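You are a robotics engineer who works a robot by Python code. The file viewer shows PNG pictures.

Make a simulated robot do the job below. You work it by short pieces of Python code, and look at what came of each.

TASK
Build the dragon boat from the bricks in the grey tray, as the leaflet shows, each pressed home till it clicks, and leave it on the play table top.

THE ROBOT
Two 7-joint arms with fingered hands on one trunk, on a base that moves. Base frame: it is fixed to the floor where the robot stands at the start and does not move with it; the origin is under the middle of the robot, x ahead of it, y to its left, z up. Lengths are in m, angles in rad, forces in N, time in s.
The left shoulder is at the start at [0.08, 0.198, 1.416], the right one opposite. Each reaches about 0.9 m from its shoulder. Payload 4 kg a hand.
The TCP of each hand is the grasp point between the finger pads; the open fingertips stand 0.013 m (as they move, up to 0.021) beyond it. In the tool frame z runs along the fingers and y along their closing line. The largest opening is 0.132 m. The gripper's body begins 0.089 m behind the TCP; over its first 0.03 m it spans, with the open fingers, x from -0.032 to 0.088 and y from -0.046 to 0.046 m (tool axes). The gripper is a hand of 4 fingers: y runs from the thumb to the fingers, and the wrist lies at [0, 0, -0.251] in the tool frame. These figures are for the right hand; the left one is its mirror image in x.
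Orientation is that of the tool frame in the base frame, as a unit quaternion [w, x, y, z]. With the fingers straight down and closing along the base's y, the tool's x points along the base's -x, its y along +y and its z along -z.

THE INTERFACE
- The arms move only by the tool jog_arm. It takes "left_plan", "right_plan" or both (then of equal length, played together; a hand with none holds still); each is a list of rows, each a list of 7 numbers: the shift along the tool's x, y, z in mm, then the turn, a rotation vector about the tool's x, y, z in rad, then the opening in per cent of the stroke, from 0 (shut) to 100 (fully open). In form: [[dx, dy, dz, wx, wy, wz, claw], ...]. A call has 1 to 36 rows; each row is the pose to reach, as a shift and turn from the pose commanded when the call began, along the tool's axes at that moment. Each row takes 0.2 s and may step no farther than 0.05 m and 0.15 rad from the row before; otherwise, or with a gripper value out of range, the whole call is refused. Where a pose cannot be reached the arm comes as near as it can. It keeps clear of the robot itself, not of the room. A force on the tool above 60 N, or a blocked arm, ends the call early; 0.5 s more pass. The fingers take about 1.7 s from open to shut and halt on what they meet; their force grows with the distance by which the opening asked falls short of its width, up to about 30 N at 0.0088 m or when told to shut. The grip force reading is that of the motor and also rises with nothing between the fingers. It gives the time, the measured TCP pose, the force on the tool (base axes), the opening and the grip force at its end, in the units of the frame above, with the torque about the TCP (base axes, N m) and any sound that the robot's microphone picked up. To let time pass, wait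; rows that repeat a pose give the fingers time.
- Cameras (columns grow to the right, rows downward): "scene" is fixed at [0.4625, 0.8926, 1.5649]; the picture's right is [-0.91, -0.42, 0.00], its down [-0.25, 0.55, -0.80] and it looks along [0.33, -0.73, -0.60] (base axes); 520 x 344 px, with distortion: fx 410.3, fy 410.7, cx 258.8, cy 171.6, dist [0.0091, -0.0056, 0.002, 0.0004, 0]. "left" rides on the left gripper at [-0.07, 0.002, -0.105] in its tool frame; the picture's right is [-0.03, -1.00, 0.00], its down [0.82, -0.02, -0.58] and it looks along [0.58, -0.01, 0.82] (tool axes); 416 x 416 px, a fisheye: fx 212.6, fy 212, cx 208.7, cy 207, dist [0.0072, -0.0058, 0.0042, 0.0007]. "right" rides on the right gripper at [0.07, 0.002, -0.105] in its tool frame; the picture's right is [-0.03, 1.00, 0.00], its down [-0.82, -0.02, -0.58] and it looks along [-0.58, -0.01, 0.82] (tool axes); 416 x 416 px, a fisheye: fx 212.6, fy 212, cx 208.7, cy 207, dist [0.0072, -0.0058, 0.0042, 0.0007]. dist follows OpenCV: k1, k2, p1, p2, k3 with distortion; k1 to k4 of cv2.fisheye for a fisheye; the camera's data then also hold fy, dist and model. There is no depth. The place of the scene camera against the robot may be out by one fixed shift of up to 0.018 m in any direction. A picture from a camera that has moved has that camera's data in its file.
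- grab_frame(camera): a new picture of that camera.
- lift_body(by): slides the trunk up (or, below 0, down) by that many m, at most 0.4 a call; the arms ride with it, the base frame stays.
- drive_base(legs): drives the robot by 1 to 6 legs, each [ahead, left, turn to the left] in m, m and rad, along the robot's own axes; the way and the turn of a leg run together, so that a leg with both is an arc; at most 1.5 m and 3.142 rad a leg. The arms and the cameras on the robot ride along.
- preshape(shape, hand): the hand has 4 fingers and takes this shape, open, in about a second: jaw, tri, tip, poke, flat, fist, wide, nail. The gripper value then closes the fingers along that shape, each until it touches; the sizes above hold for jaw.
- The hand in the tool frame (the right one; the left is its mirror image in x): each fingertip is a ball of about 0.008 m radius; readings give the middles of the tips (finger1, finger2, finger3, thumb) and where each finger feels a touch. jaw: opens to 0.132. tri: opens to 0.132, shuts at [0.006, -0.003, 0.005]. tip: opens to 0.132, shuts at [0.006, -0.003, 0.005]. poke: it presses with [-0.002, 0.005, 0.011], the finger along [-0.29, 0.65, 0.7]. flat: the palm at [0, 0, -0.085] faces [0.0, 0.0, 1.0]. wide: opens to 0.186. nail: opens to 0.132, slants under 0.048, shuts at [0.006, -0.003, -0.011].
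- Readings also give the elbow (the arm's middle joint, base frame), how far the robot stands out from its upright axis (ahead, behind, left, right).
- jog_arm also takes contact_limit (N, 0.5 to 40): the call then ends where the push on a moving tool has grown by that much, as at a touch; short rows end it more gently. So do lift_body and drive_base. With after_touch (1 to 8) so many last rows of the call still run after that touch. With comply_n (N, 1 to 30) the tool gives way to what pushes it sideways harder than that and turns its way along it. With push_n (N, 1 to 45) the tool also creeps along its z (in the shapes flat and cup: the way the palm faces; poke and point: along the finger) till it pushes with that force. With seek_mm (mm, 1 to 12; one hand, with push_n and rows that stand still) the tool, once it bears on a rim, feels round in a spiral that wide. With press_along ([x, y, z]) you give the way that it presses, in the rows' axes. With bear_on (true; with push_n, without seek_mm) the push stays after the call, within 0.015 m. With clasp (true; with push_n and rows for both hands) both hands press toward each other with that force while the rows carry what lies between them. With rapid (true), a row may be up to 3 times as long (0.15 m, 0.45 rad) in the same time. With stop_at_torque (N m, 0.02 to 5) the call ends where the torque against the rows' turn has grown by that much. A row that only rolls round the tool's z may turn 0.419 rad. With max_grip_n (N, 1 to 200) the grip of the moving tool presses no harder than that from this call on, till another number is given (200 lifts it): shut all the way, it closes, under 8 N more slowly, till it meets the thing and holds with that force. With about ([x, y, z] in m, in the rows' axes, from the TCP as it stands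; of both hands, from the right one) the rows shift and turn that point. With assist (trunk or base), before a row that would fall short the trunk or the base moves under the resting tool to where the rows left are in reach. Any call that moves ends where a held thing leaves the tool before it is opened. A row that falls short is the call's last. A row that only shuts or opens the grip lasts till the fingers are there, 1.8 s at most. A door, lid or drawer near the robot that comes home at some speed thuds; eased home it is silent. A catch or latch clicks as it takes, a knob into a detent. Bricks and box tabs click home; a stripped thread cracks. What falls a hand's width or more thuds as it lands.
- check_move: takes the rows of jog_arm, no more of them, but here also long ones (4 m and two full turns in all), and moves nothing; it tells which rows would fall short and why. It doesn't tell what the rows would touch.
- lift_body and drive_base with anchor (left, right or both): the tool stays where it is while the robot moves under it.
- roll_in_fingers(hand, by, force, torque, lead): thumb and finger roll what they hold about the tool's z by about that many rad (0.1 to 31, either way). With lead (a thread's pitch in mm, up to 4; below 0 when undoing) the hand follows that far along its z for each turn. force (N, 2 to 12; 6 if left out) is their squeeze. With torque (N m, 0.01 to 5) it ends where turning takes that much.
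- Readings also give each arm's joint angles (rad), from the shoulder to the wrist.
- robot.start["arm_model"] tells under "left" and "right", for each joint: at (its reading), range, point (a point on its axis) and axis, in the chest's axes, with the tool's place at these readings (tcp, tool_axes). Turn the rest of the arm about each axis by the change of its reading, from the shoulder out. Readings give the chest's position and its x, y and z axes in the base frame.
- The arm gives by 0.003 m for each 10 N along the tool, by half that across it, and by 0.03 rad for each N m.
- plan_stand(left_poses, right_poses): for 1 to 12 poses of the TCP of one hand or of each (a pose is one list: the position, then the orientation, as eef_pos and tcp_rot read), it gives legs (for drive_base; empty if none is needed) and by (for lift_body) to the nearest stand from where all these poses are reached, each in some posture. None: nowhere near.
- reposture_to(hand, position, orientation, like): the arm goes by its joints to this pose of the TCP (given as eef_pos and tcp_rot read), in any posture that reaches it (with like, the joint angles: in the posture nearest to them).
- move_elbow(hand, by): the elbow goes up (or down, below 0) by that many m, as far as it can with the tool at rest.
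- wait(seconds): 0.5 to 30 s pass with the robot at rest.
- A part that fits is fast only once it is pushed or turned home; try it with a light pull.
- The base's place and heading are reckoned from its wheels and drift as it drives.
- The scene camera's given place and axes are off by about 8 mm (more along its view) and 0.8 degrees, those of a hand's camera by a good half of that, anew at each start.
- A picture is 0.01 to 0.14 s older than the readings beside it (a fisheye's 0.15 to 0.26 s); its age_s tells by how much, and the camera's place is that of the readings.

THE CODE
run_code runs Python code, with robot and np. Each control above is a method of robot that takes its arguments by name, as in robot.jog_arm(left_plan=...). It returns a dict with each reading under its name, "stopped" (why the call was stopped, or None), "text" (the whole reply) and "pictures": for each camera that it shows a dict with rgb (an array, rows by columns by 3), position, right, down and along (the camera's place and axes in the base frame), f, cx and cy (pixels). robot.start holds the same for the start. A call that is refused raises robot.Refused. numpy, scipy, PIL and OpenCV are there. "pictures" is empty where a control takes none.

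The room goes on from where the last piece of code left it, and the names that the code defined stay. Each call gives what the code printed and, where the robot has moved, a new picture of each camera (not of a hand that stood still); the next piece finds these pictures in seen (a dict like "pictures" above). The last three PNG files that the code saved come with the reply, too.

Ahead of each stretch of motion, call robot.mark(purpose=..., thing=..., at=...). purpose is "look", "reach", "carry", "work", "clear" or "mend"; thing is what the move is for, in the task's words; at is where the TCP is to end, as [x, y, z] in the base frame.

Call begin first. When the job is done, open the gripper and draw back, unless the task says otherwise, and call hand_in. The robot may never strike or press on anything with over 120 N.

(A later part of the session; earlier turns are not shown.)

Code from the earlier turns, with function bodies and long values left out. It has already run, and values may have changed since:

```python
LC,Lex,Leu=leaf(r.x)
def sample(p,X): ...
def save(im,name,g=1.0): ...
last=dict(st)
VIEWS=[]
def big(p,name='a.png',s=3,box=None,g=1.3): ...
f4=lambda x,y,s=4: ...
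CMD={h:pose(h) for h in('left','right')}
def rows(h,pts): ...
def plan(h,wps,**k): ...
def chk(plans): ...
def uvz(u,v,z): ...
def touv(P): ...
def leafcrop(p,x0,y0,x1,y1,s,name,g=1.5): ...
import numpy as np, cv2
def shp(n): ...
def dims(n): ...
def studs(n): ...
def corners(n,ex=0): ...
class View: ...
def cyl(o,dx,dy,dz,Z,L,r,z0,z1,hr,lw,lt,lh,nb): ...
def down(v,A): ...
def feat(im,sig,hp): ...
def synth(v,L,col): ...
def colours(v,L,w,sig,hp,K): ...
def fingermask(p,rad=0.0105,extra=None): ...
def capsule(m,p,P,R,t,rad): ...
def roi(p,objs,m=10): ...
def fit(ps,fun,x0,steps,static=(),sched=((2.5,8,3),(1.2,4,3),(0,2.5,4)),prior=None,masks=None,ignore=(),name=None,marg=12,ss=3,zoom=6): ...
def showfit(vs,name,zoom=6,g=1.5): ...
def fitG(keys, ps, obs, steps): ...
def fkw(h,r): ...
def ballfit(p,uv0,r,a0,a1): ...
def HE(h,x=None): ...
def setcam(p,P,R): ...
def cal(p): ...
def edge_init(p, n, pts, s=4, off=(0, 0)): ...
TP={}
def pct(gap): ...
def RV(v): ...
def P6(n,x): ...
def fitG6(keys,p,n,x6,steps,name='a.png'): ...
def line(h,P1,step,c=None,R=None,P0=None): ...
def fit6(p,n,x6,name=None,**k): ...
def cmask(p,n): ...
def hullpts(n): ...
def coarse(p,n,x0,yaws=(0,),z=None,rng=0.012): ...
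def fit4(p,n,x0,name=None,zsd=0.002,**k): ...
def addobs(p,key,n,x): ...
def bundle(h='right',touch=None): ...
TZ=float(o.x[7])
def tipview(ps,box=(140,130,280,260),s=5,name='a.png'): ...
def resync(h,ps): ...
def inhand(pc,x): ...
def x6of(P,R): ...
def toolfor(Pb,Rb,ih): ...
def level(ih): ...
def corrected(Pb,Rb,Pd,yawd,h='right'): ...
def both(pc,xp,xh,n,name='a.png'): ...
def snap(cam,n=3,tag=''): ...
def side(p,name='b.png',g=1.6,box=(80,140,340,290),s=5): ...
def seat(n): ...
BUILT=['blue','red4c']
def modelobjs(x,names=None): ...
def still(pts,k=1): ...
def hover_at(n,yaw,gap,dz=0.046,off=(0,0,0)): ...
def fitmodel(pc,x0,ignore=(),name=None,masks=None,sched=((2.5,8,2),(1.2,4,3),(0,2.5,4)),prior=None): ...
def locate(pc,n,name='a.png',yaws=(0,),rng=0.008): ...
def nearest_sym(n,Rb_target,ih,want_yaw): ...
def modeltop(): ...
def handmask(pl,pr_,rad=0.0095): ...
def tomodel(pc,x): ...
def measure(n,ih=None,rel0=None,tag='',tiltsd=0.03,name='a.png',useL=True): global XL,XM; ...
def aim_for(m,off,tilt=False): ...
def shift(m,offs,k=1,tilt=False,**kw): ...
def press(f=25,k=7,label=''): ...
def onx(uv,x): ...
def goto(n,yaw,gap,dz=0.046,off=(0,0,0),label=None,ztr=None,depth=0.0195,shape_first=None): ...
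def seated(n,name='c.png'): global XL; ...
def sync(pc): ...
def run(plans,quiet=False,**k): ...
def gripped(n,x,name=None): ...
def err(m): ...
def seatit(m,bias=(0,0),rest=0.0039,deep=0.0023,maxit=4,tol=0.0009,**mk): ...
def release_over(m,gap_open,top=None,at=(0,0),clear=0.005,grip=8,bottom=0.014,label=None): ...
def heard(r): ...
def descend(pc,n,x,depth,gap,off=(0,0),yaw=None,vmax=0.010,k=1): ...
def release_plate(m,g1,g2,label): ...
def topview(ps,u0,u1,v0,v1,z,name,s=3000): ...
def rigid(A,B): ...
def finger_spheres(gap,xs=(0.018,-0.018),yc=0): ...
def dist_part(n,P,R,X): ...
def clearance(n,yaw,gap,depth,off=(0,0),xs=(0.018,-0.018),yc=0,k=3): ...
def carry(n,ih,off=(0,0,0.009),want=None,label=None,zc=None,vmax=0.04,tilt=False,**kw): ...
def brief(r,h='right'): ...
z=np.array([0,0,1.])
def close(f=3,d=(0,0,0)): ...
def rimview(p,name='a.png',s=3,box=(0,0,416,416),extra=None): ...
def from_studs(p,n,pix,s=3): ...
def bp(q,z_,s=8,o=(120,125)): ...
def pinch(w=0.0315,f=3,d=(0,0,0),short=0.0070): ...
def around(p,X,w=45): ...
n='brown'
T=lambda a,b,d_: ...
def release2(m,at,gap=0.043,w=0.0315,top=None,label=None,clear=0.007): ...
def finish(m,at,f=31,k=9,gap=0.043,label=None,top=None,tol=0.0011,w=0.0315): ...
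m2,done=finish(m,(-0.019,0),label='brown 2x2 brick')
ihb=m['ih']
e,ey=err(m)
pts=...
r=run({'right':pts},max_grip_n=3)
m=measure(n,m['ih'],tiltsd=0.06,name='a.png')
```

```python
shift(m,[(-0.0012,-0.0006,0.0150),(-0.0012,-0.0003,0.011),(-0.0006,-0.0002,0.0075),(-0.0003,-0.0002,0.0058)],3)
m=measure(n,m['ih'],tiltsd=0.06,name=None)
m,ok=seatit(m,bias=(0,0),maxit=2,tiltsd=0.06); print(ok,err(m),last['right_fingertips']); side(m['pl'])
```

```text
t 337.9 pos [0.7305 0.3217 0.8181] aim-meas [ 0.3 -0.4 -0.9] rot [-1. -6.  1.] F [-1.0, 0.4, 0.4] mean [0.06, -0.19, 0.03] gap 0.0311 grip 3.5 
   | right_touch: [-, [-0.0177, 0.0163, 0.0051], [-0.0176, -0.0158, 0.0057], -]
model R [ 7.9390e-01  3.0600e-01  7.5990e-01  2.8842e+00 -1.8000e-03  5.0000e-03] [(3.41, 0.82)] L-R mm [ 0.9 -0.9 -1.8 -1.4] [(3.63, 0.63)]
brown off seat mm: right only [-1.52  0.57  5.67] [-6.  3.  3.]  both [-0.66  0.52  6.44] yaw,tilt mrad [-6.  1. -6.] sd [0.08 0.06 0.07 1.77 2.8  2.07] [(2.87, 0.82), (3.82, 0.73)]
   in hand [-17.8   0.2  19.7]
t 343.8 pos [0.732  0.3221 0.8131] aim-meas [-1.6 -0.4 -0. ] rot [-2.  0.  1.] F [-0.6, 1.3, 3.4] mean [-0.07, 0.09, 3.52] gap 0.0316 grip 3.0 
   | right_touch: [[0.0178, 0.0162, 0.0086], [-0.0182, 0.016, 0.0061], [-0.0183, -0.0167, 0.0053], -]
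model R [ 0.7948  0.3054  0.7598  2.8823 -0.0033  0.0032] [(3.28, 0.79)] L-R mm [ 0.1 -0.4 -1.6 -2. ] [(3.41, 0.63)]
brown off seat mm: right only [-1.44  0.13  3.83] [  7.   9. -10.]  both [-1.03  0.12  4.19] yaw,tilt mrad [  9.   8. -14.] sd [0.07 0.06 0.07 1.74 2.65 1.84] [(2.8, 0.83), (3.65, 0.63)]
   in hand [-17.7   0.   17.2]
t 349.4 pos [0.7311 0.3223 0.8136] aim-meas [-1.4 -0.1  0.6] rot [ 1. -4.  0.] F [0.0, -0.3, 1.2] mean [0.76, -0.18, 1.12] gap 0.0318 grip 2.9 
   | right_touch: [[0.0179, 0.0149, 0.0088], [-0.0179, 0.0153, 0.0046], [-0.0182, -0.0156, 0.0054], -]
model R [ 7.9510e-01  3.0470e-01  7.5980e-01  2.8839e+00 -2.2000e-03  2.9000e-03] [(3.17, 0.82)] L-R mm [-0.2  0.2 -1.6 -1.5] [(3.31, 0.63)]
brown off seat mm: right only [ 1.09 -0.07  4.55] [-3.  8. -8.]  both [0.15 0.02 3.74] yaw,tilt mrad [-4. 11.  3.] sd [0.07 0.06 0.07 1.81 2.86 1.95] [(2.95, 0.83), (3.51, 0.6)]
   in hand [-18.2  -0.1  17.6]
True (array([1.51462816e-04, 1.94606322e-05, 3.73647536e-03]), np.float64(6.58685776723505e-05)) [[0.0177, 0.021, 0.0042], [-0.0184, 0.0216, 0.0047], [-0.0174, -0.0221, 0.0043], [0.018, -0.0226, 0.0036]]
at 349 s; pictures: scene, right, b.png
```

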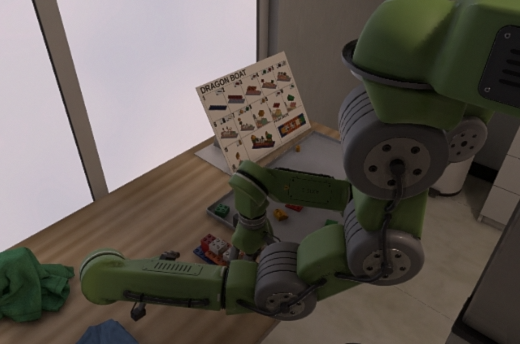

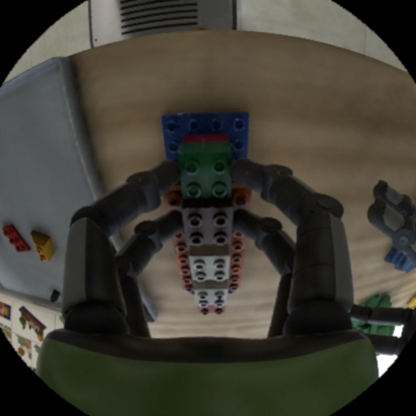

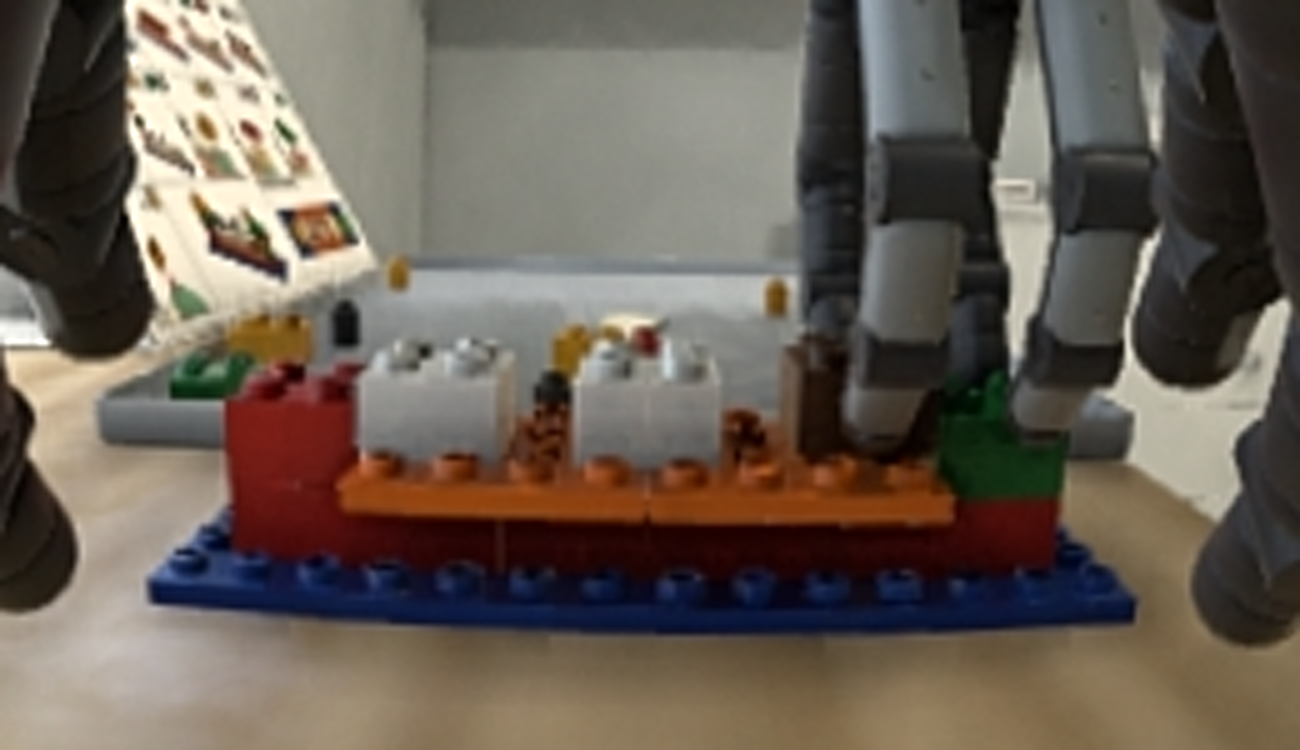

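```python
def release2(m,at,gap=0.043,w=0.0315,top=None,label=None,clear=0.007):
    n=m['n']; P0,R0=CMD['right']; t=m['ih'][0]; go=pct(gap); F=max(0,last.get('right_mean force',last['right_force'])[2]); u=F*4.5e-4
    top=dims(n)[2]+(0.0044 if studs(n) else 0) if top is None else top
    up=top-t[2]+0.0152+clear+u; sh=R0@np.array([t[0]-at[0],t[1]-at[1],0])
    robot.mark(purpose='work',thing=label,at=list(map(float,P0+z*(up-0.010)+sh)))
    r=run({'right':[(P0+z*u*0.6,R0,pct((w+gap)/2)),(P0+z*(u+0.0005),R0,go),(P0+z*(u+0.0005),R0,go)]},quiet=True)
    ty=np.abs(np.array(r['right_fingertips'])[:,1]); print('   opened',ty)
    if ty.min()<w/2+0.0085: raise RuntimeError('not open')
    pts=[(P0+z*(u+0.005),R0,go),(P0+z*up*0.65+sh*0.3,R0,go),(P0+z*up+sh,R0,go),(P0+z*(up+0.001)+sh,R0,go*0.5),(P0+z*up+sh,R0,0),(P0+z*up+sh,R0,0)]
    return run({'right':pts},max_grip_n=8)
m2,done=finish(m,(-0.019,0),label='brown 2x2 brick'); print(done)
```

```text
opened [0.0296 0.0291 0.0287 0.0291]
t 352.5 pos [0.7298 0.3227 0.8423] aim-meas [-1.  -0.3  0.6] rot [ 1. -4. -2.] F [0.7, 0.5, -0.2] mean None gap 0.0162 grip 0.0 
model R [ 7.9450e-01  3.0450e-01  7.5980e-01  2.8849e+00 -1.4000e-03  4.6000e-03] [(3.19, 0.8)] L-R mm [ 0.1  0.6 -1.6 -1.8] [(3.41, 0.65)]
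brown off seat mm: right only [ 0.85 -0.02  4.52] [-5.  9. -2.]  both [0.23 0.28 3.64] yaw,tilt mrad [ 0. 23. -1.] sd [0.09 0.11 0.06 3.24 4.72 3.65] [(2.9, 0.63), (2.73, 0.48)]
   in hand [-19.1  -0.4  46.8]
t 354.8 pos [0.7304 0.3247 0.8265] aim-meas [-1.6 -2.3 16.4] rot [ 1. 26.  0.] F [-2.8, -2.0, 31.7] mean [-1.58, -0.89, 17.04] gap 0.0 grip 8.0 
   | heard: click
[[0.0176, 0.0067, 0.0046], [-0.0185, 0.0034, 0.0031], [-0.0185, -0.0061, 0.0035], [0.0194, -0.0035, 0.0052]]
True
at 355 s; pictures: scene, right, a.png, b.png
```

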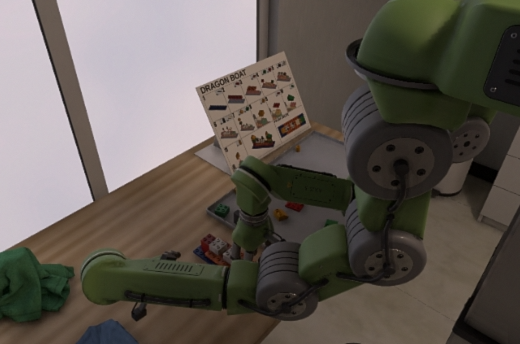

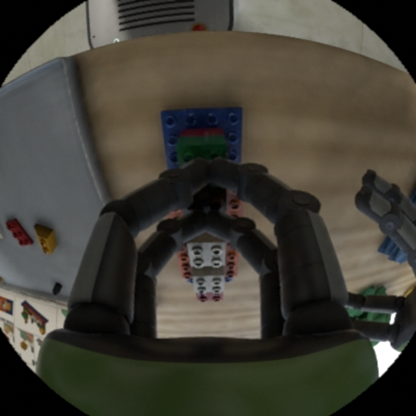

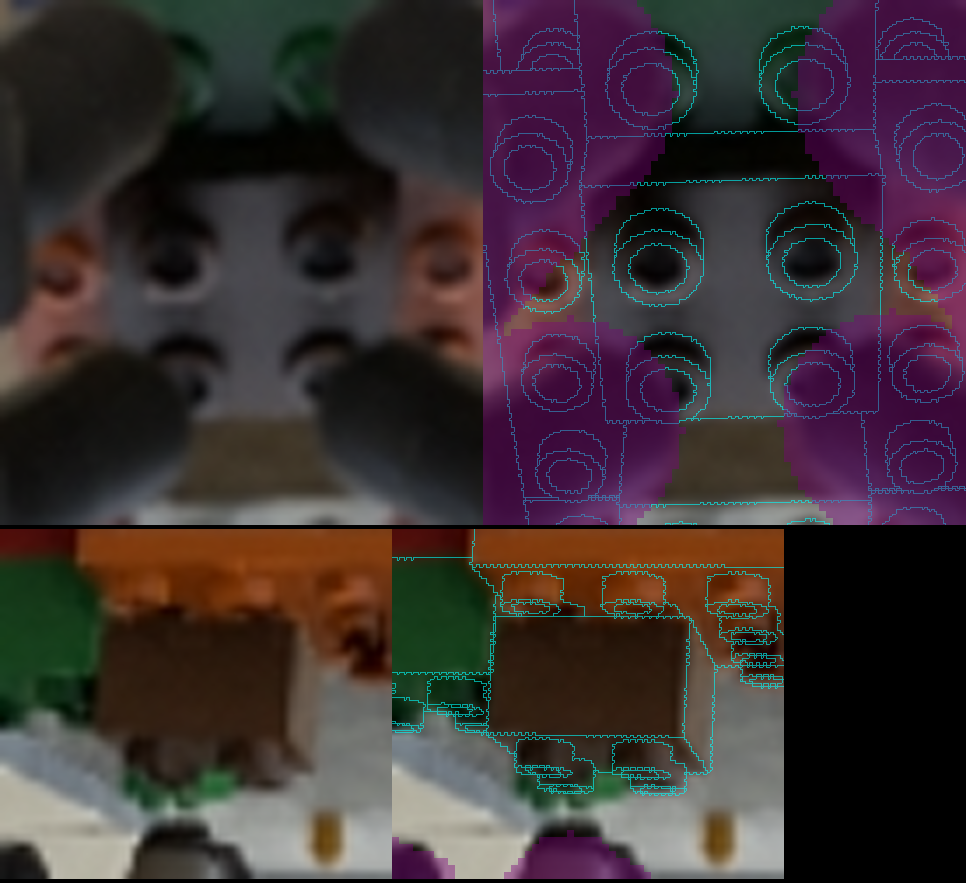

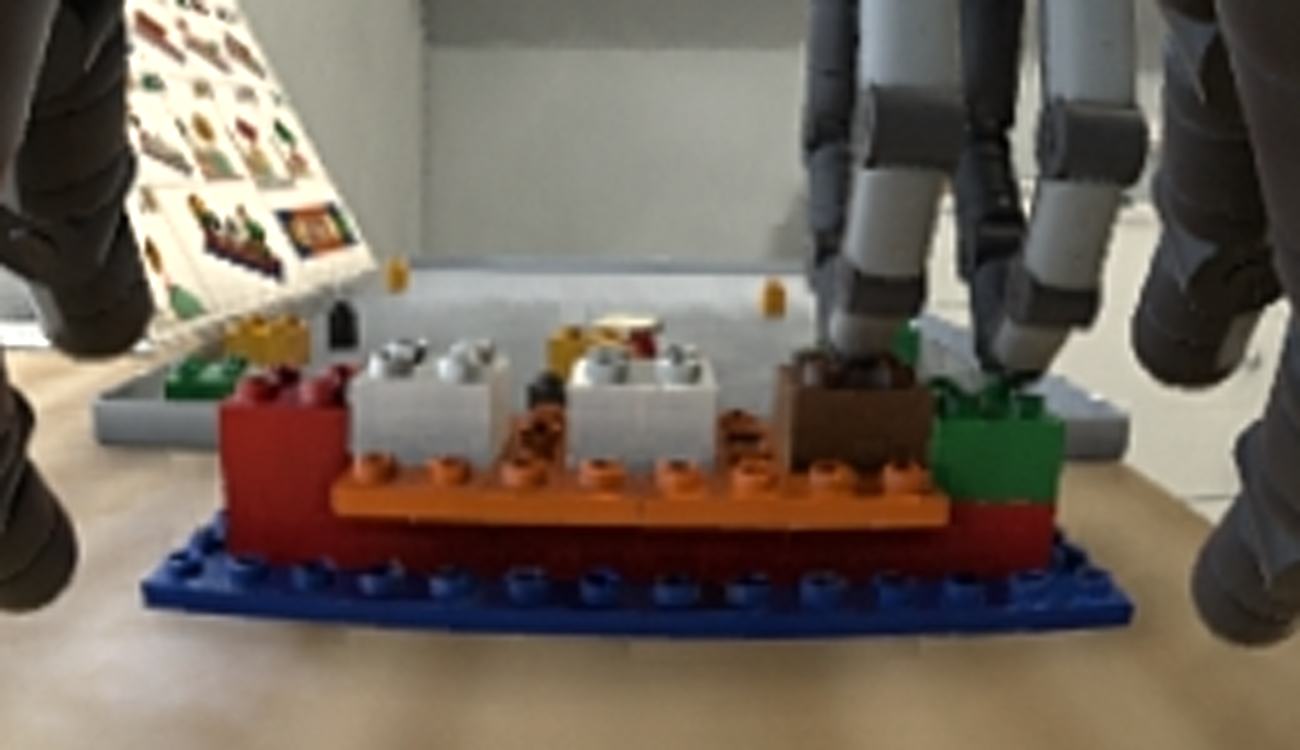

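```python
BUILT.append('brown')
def leafpatch(p,a0,a1,b0,b1,res=0.00018):
    a,b=np.meshgrid(np.arange(a0,a1,res),np.arange(b0,b1,res))
    im=sample(p,LC[0]+a[...,None]*Lex-b[...,None]*Leu); return im
v1=cal([v for v in VIEWS if v['tag']=='green1 high'][-1]); v2=cal([v for v in VIEWS if v['tag']=='green1 hover'][-1]); v3=cal([v for v in VIEWS if v['tag']=='white2 hover'][-1])
im=leafpatch(v1,0.15,0.44,0.20,0.32); save(im,'a.png',1.5)
im=leafpatch(v2,0.15,0.44,0.20,0.32); save(im,'b.png',1.5)
print([ (v['tag'],v['cam']) for v in VIEWS[:12]])
```

```text
[('stand', 'right'), ('stand', 'left'), ('leaflet', 'right'), ('site', 'left'), ('blue hover', 'right'), ('blue touch', 'right'), ('blue touch2', 'right'), ('blue reopen', 'right'), ('red4c hover', 'right'), ('red4c down', 'right'), ('red4c grip', 'right'), ('red4c reopen', 'right')]
at 355 s; pictures: a.png, b.png
```

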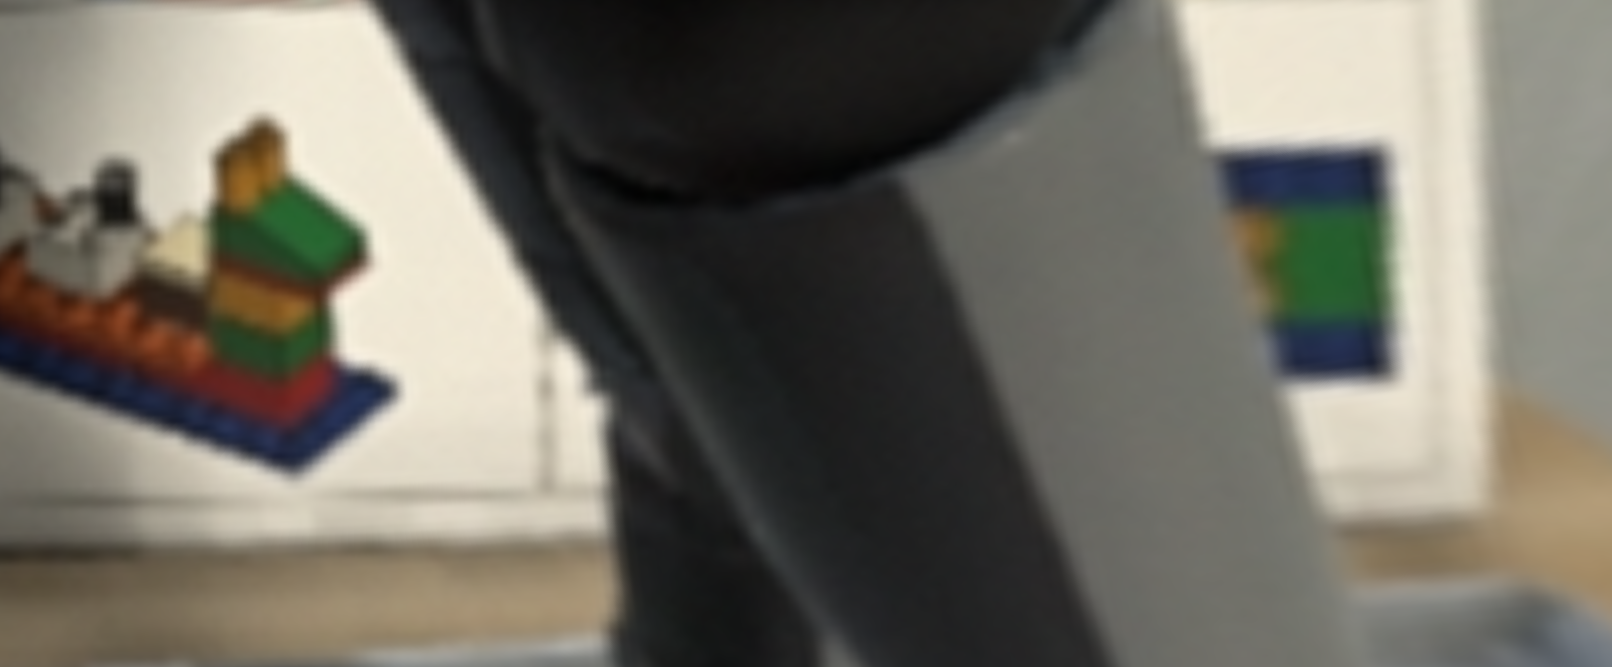

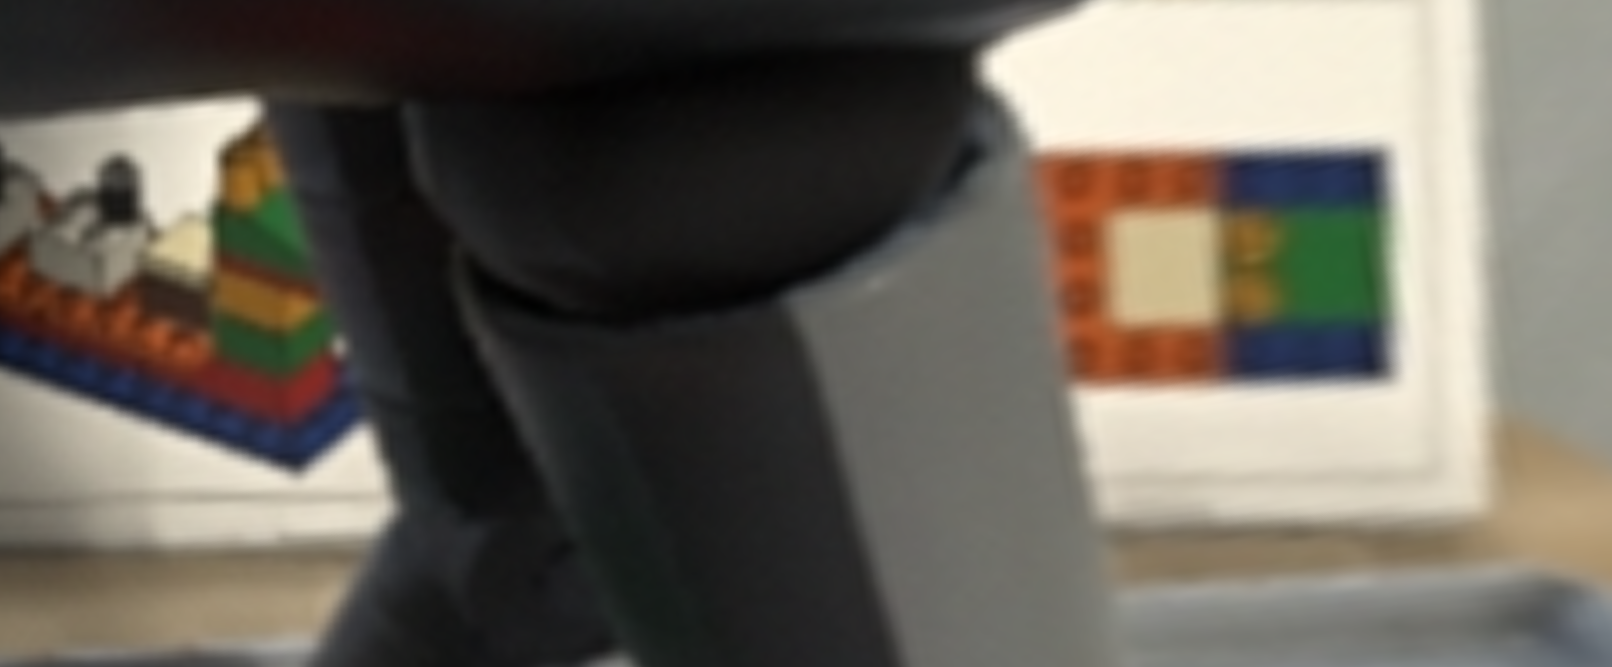

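```python
vl=cal([v for v in VIEWS if v['tag']=='leaflet'][0])
save(leafpatch(vl,0.0,0.43,-0.005,0.31,res=0.00026),'a.png',1.3)
save(np.concatenate([leafpatch(v3,0.25,0.43,0.21,0.30),leafpatch(vl,0.25,0.43,0.21,0.30)],0),'b.png',1.4)
save(leafpatch(v1,0.05,0.25,0.20,0.31),'c.png',1.5)
```

```text
at 355 s; pictures: a.png, b.png, c.png
```

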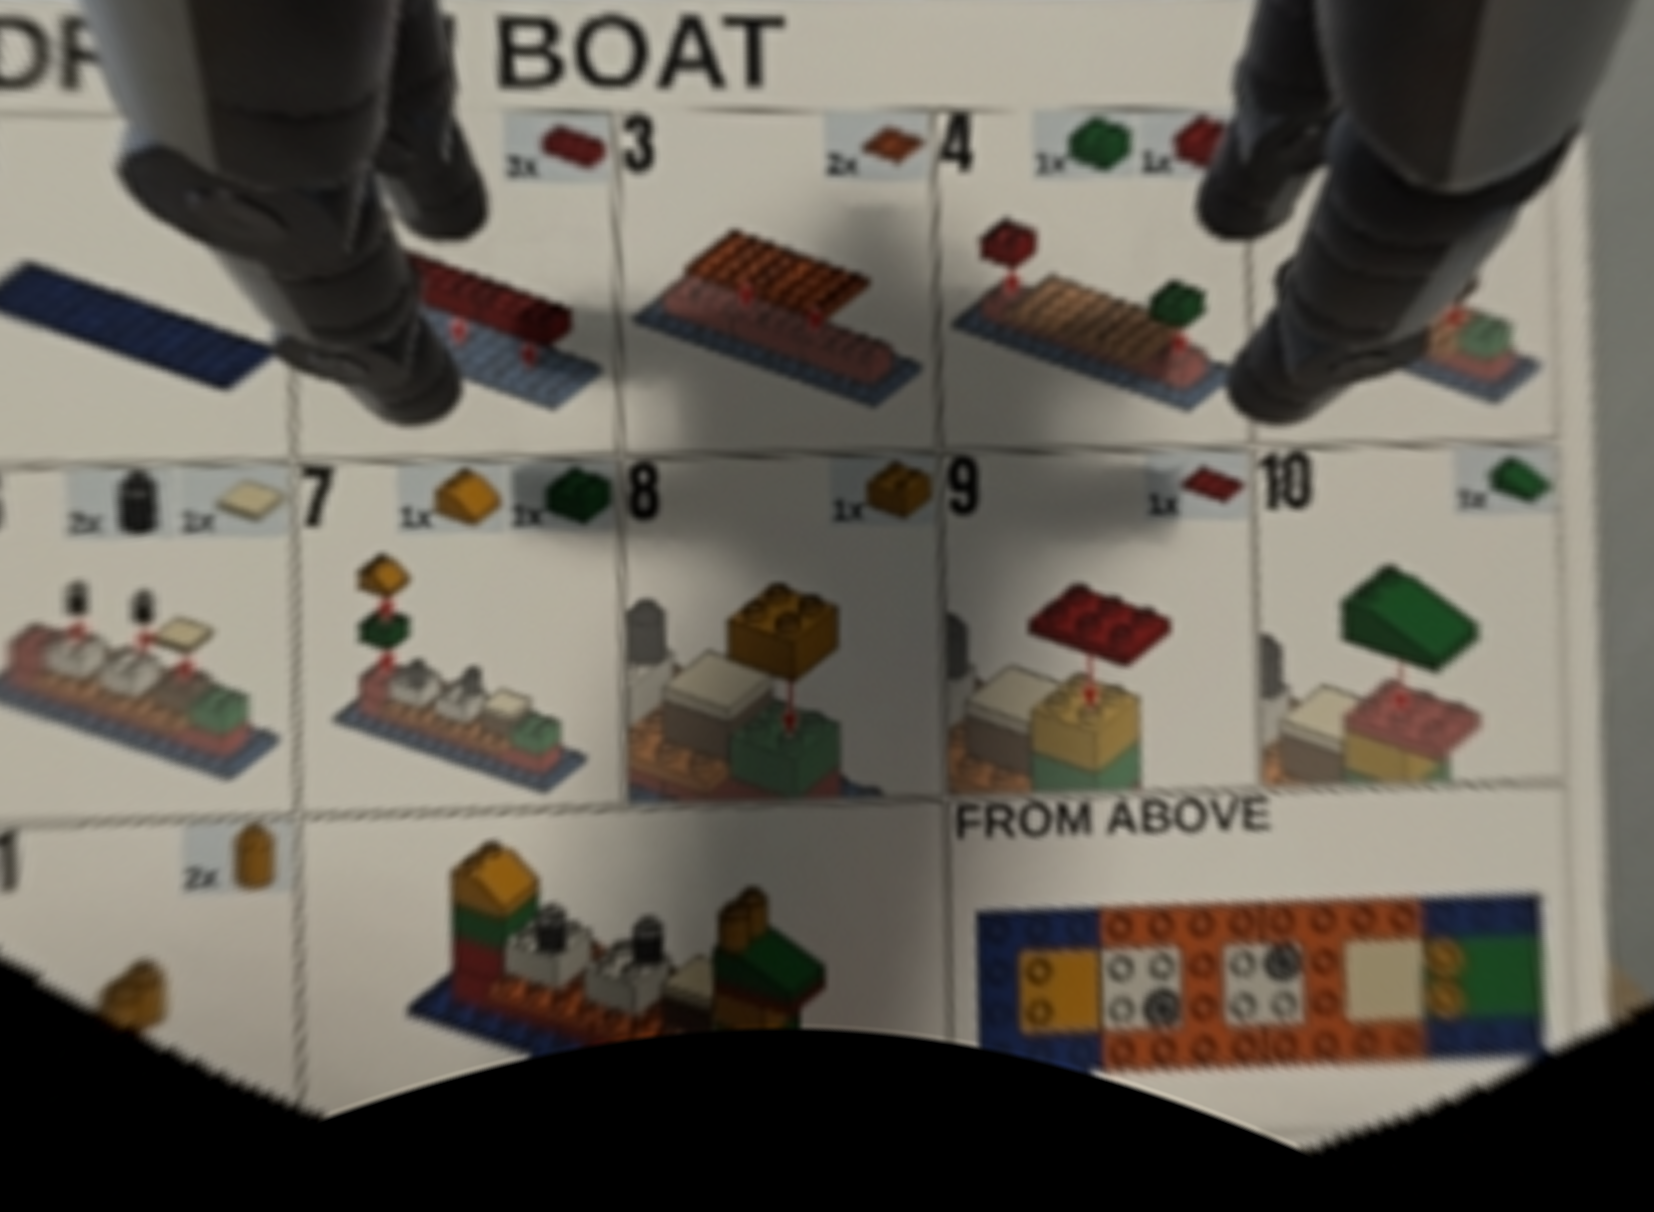

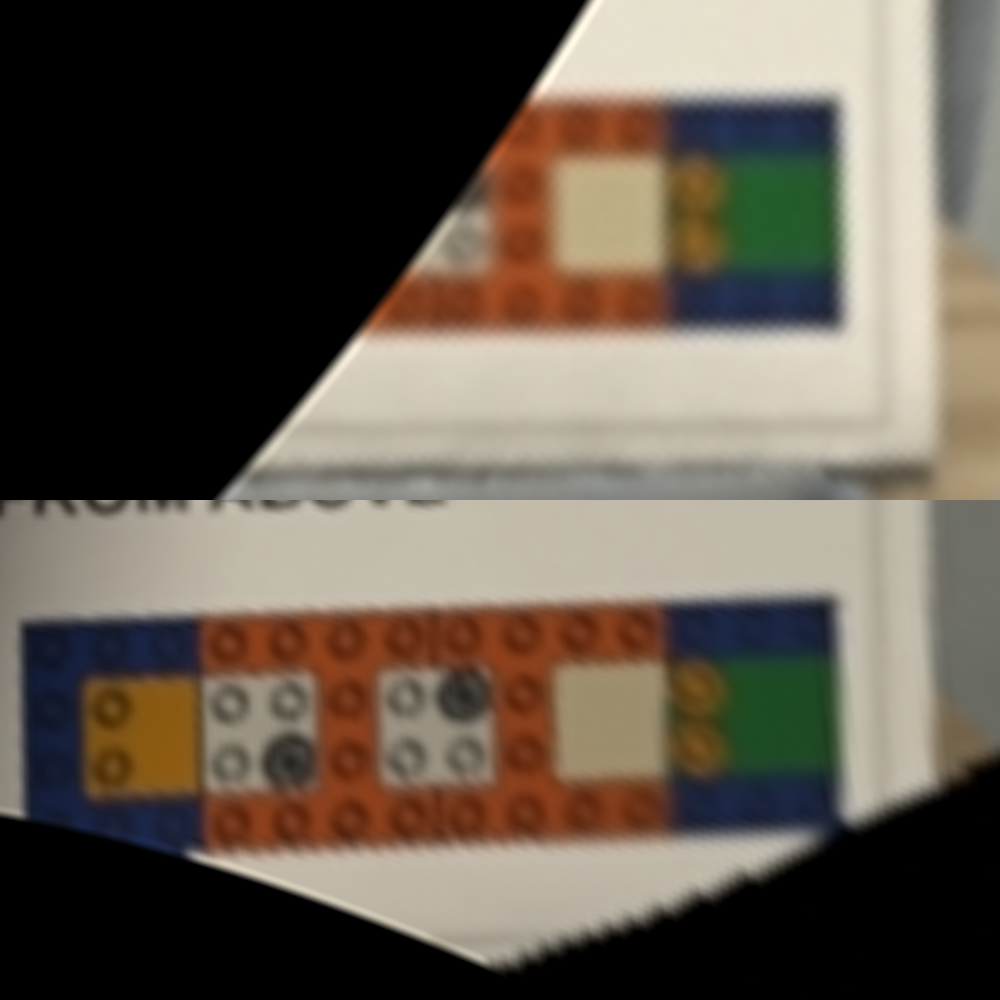

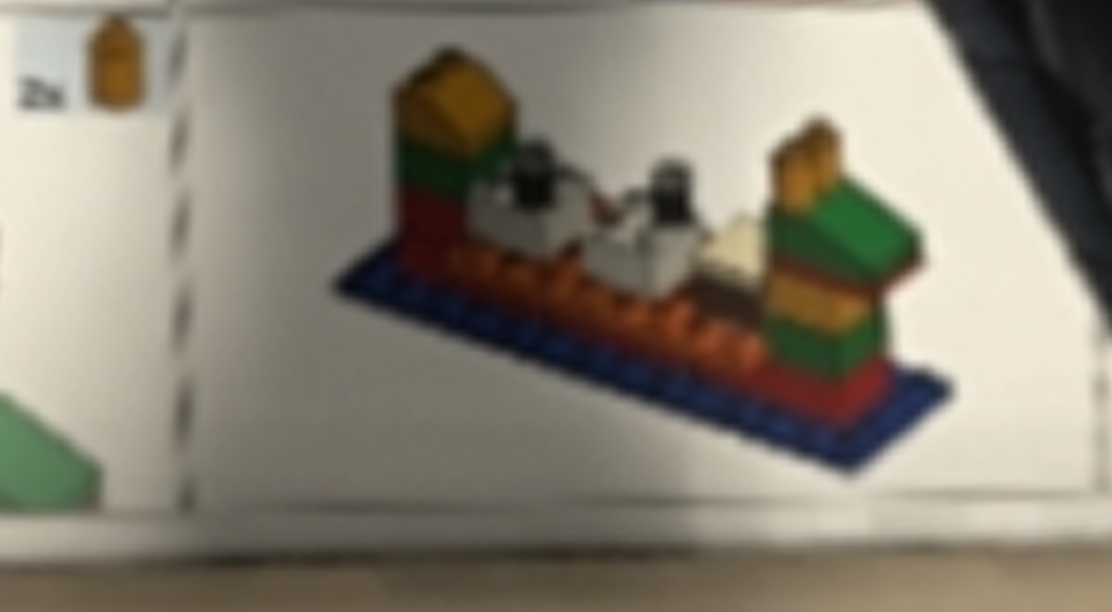

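```python
print(seat('bk1'),seat('bk2'),dims('bk1'))
for tg in ['white1','red2','white2']:
    v_=cal([v for v in VIEWS if v['tag']==tg and v['cam']=='right'][0]); 
    try: print(tg); fit4(v_,'bk2',np.r_[TP['bk2'][:2],TZ,0],'a.png' if tg=='white1' else None,zsd=0.0003)
    except Exception as e: print(e)
TP['bk1']=np.array([0.8706,-0.0068,TZ,0])
for nn in ['bk2','bk1']:
    print(nn,np.round(TP[nn],4))
    for yw in np.arange(-2.0,2.01,0.4): print('  ',round(yw,2),clearance(nn,yw,0.026,0.0205,off=(0.018,0),k=2))
```

```text
[-0.04   -0.008   0.0512] [0.008  0.008  0.0512] (0.00775, 0.00775, 0.019200000000000002)
white1
bk2 [ 0.7956  0.188   0.7624 -0.    ] [0.07 0.22 0.27 0.1 ] [(3.99, 0.44)]
red2
bk2 [0.7974 0.188  0.7624 0.    ] [0.11 0.22 0.25 0.1 ] [(5.46, 0.27)]
white2
bk2 [0.7964 0.1916 0.7628 0.    ] [8.94 8.94 0.3  0.1 ] []
bk2 [ 0.7964  0.1916  0.762  -0.    ]
   -2.0 [('rim1', -2.6), ('yslope', 51.2)]
   -1.6 [('rim1', -3.3), ('yslope', 39.0)]
   -1.2 [('rim1', -8.1), ('yslope', 33.0)]
   -0.8 [('rim1', -3.5), ('yslope', 40.0)]
   -0.4 [('rim1', -6.2), ('yslope', 46.8)]
   -0.0 [('rim1', -1.0), ('yslope', 52.5)]
   0.4 [('rim1', -4.6), ('green2', 45.8)]
   0.8 [('rim1', -8.1), ('green2', 48.5)]
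   1.2 [('rim1', -1.4), ('green2', 58.8)]
   1.6 [('rim1', -4.5), ('green2', 61.5)]
   2.0 [('rim1', -8.0), ('yslope', 58.5)]
bk1 [ 0.8706 -0.0068  0.7628  0.    ]
   -2.0 [('rim2', 7.7), ('yel2', 37.5)]
   -1.6 [('rim2', 4.4), ('yel2', 25.2)]
   -1.2 [('rim2', -1.7), ('yel2', 12.8)]
   -0.8 [('rim2', -3.9), ('yel2', 4.8)]
   -0.4 [('rim2', -0.9), ('yel2', 1.8)]
   -0.0 [('yel2', -3.8), ('rim2', -2.1)]
   0.4 [('yel2', -7.5), ('rim2', -3.8)]
   0.8 [('yel2', -3.6), ('rim2', -0.5)]
   1.2 [('yel2', 0.5), ('rim2', 5.6)]
   1.6 [('yel2', -7.5), ('rim2', 8.1)]
   2.0 [('yel2', -3.7), ('rim2', 12.6)]
at 355 s; pictures: a.png
```

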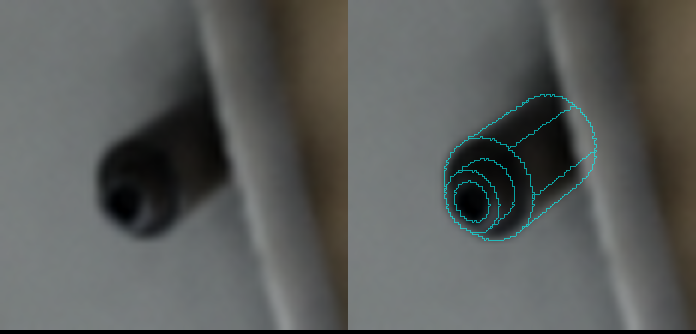

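```python
n='bk2'; TP[n]=np.array([0.7965,0.188,TZ,0])
print(clearance(n,-1.815,0.026,0.0205,off=(0.018,0)),clearance('bk1',-1.815,0.026,0.0205,off=(0.018,0)))
pc=goto(n,-1.815,0.026,off=(0.018,0,0),label='black round brick')
seated('brown')
x=fit4(pc,n,TP[n],'a.png',zsd=0.0003); print(inhand(pc,x)[0]*1000, last['right_fingertips'])
rimview(pc,'b.png',s=6,box=(120,100,300,280))
```

```text
[('rim1', 4.6), ('yslope', 43.1), ('green2', 57.5)] [('rim2', 7.3), ('yel2', 32.8), ('redp', 67.7)]
t 358.7 pos [0.7946 0.1717 0.8108] aim-meas [-2.5 -1.2 -2. ] rot [ 4. -2.  1.] F [0.4, -0.8, 0.5] mean [0.41, 0.09, -0.49] gap 0.0264 grip 0.0 
brown side check: along 0.18 mm, up -0.05 mm, pitch 10 mrad [(3.56, 0.48)] [(3.68, 0.62)] model moved [-2.2 -1.1  0.6  4.6]
bk2 [0.7954 0.1894 0.7621 0.    ] [0.07 0.12 0.26 0.1 ] [(3.25, 0.7)]
[17.5235756  -2.19090973 48.69321324] [[0.0177, 0.0216, 0.0046], [-0.0177, 0.021, 0.0047], [-0.0183, -0.0204, 0.0052], [0.0186, -0.0214, 0.0056]]
at 359 s; pictures: scene, right, c.png, a.png, b.png
```

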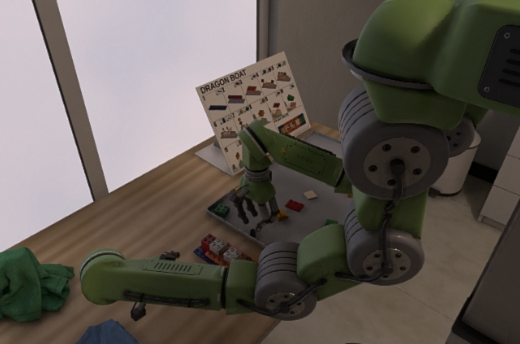

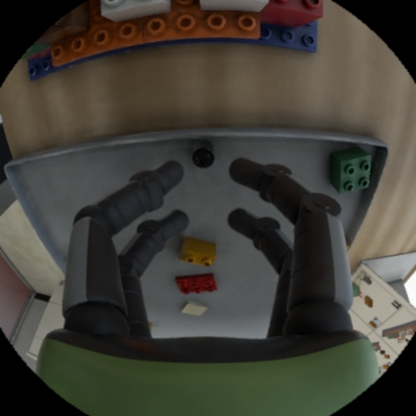

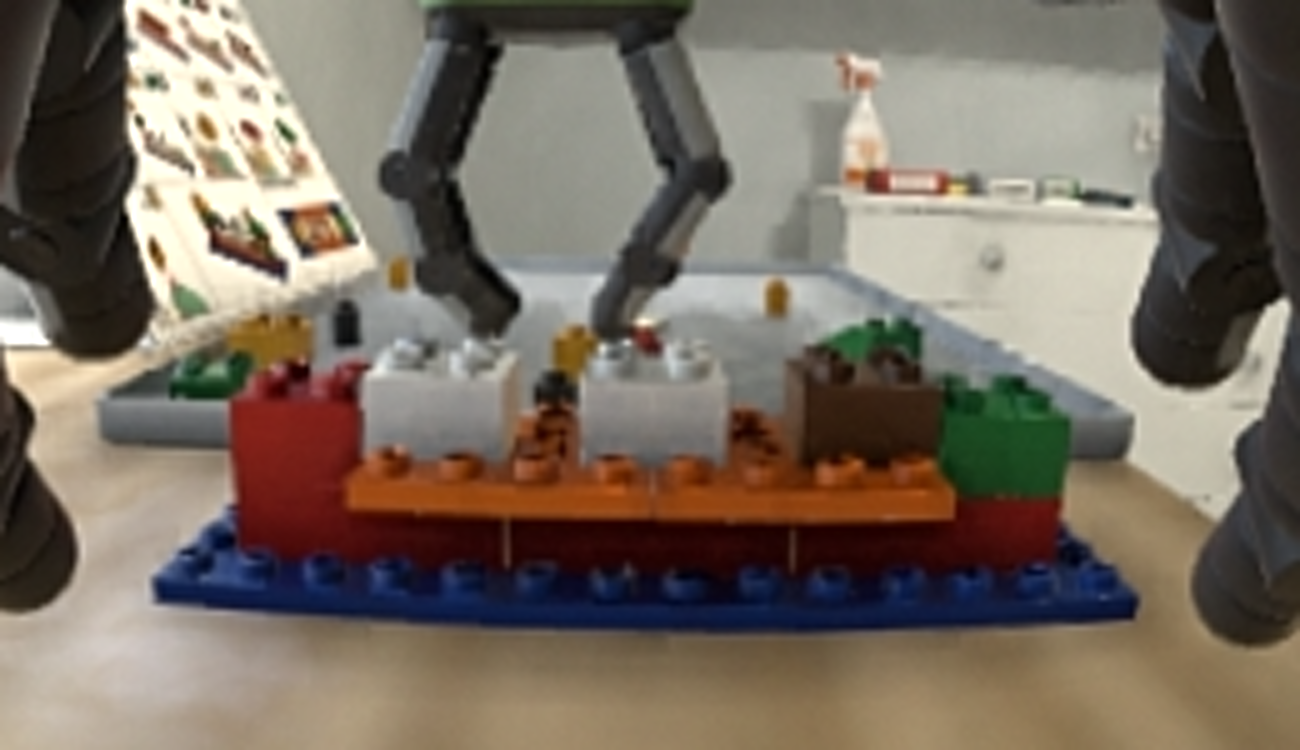

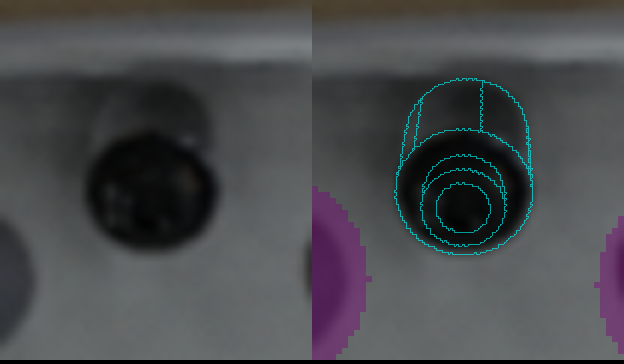

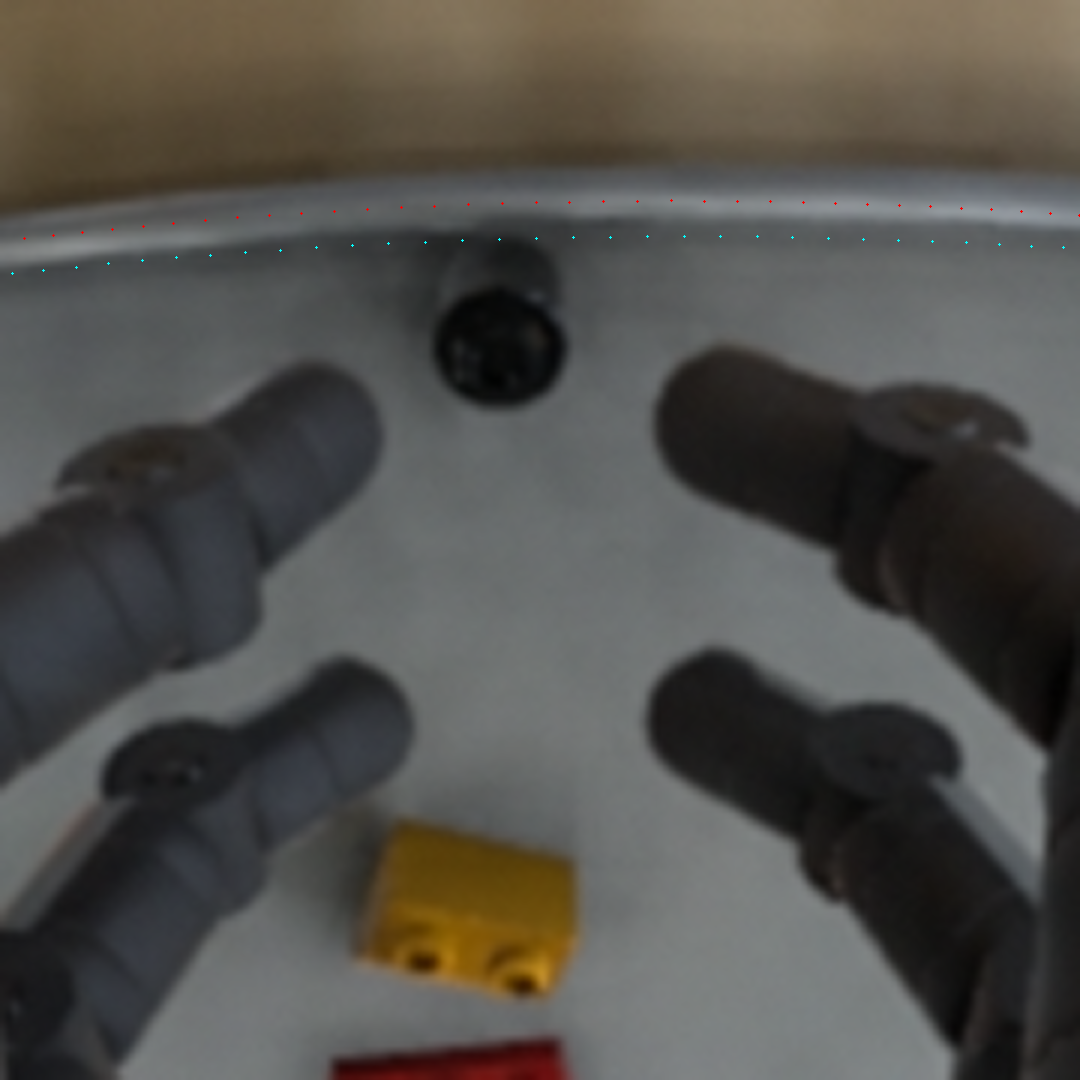

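```python
TP['green2']=locate(pc,'green2',name='c.png'); PCG2=pc
r=descend(pc,n,x,0.0208,0.026,off=(0.018,0),k=2)
pc2=cal(snap('right',3,'bk2 down')); x2=fit4(pc2,n,x,'a.png',zsd=0.0003); t=inhand(pc2,x2)[0]; print(t*1000, r['right_fingertips']); tipview([pc2],box=(160,130,260,200),s=10,name='b.png')
```

```text
green2 [0.9135 0.149  0.7645 0.0322] [0.09 0.09 0.13 2.28] [(3.34, 0.76)]
t 360.2 pos [0.7911 0.1711 0.7822] aim-meas [-0.9 -0.1 -0.3] rot [ 4. -2.  1.] F [0.1, 0.0, -0.5] mean [-0.02, 0.05, -0.56] gap 0.0264 grip 0.0 
bk2 [0.7951 0.1886 0.761  0.    ] [0.05 0.12 0.21 0.1 ] [(2.69, 0.54)]
[17.87613302  0.52162812 21.60059493] [[0.0177, 0.0216, 0.0046], [-0.0177, 0.021, 0.0047], [-0.0183, -0.0204, 0.0052], [0.0186, -0.0214, 0.0056]]
at 360 s; pictures: scene, right, c.png, a.png, b.png
```

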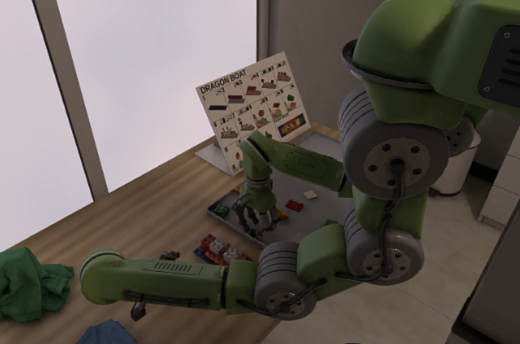

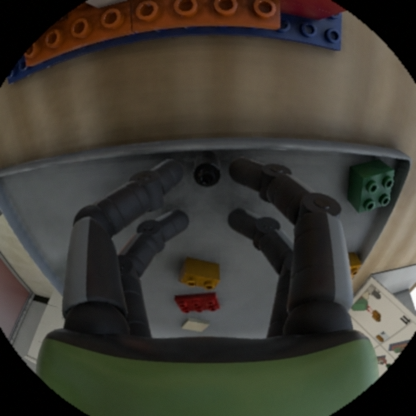

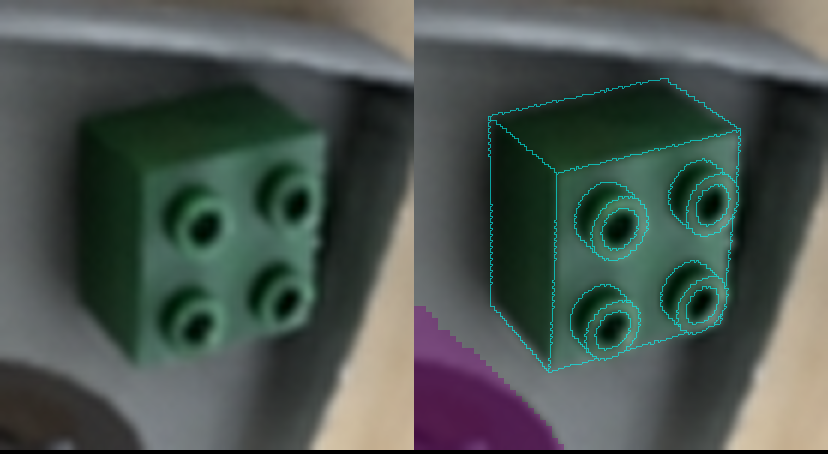

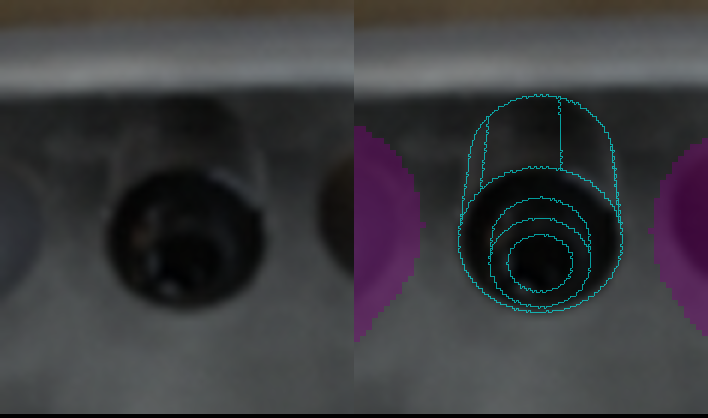

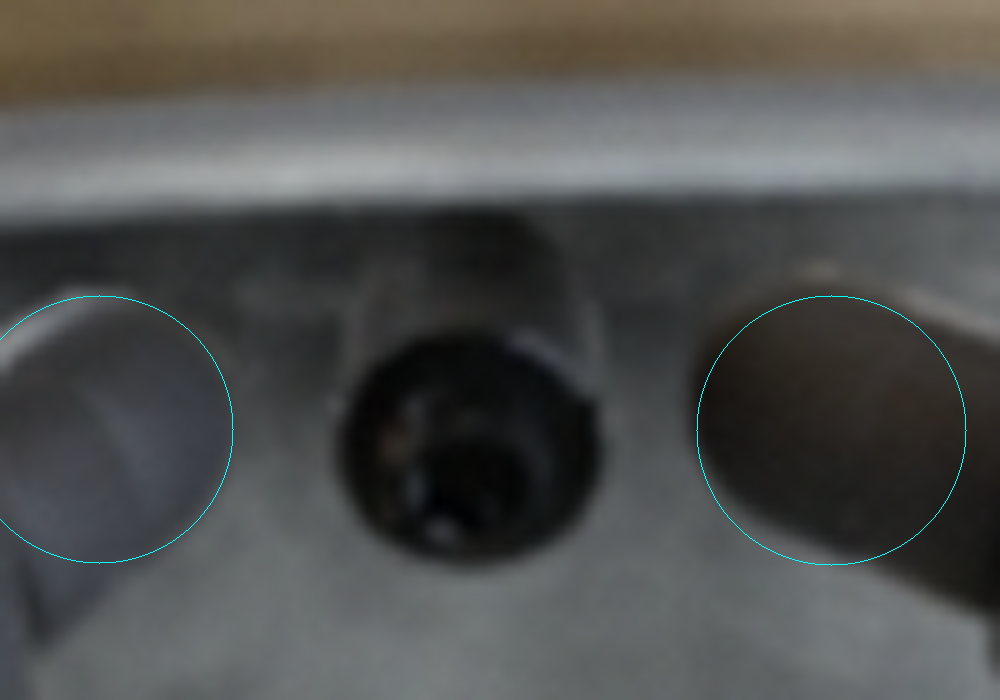

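```python
P0,R0=CMD['right']
r=run({'right':[(P0,R0,pct(0.005))]*2},max_grip_n=3); print(r['right_fingertips'])
pc3=cal(snap('right',3,'bk2 grip'))
x3=fit6(pc3,n,np.r_[x2,0,0],'a.png',prior=(np.r_[x2,0,0],[.01,.01,.0003,1e-4,.03,.03])); ih=inhand(pc3,x3); print(ih[0]*1000,ih[1][:,2]); tipview([pc3],box=(160,130,260,200),s=10,name='b.png')
```

```text
t 361.3 pos [0.7913 0.1712 0.7825] aim-meas [-1.1 -0.2 -0.6] rot [4. 1. 1.] F [-0.1, -0.3, -0.4] mean [0.07, -0.04, 0.09] gap 0.011 grip 3.3 
   | right_touch: [[0.0169, 0.0076, 0.0052], -, -, [0.0187, -0.008, 0.0055]]
[[0.0186, 0.0143, 0.0047], [-0.018, 0.0089, 0.0035], [-0.0182, -0.0093, 0.0035], [0.0185, -0.0137, 0.0048]]
bk2 [0.7949 0.1904 0.7614 0.     0.0752 0.0095] [0.14 0.17 0.23 0.1  6.67 8.81] [(2.47, 0.43)]
[19.49114731 -0.38807103 21.37763014] [-0.07449218  0.02824498 -0.99682152]
at 361 s; pictures: scene, right, a.png, b.png
```

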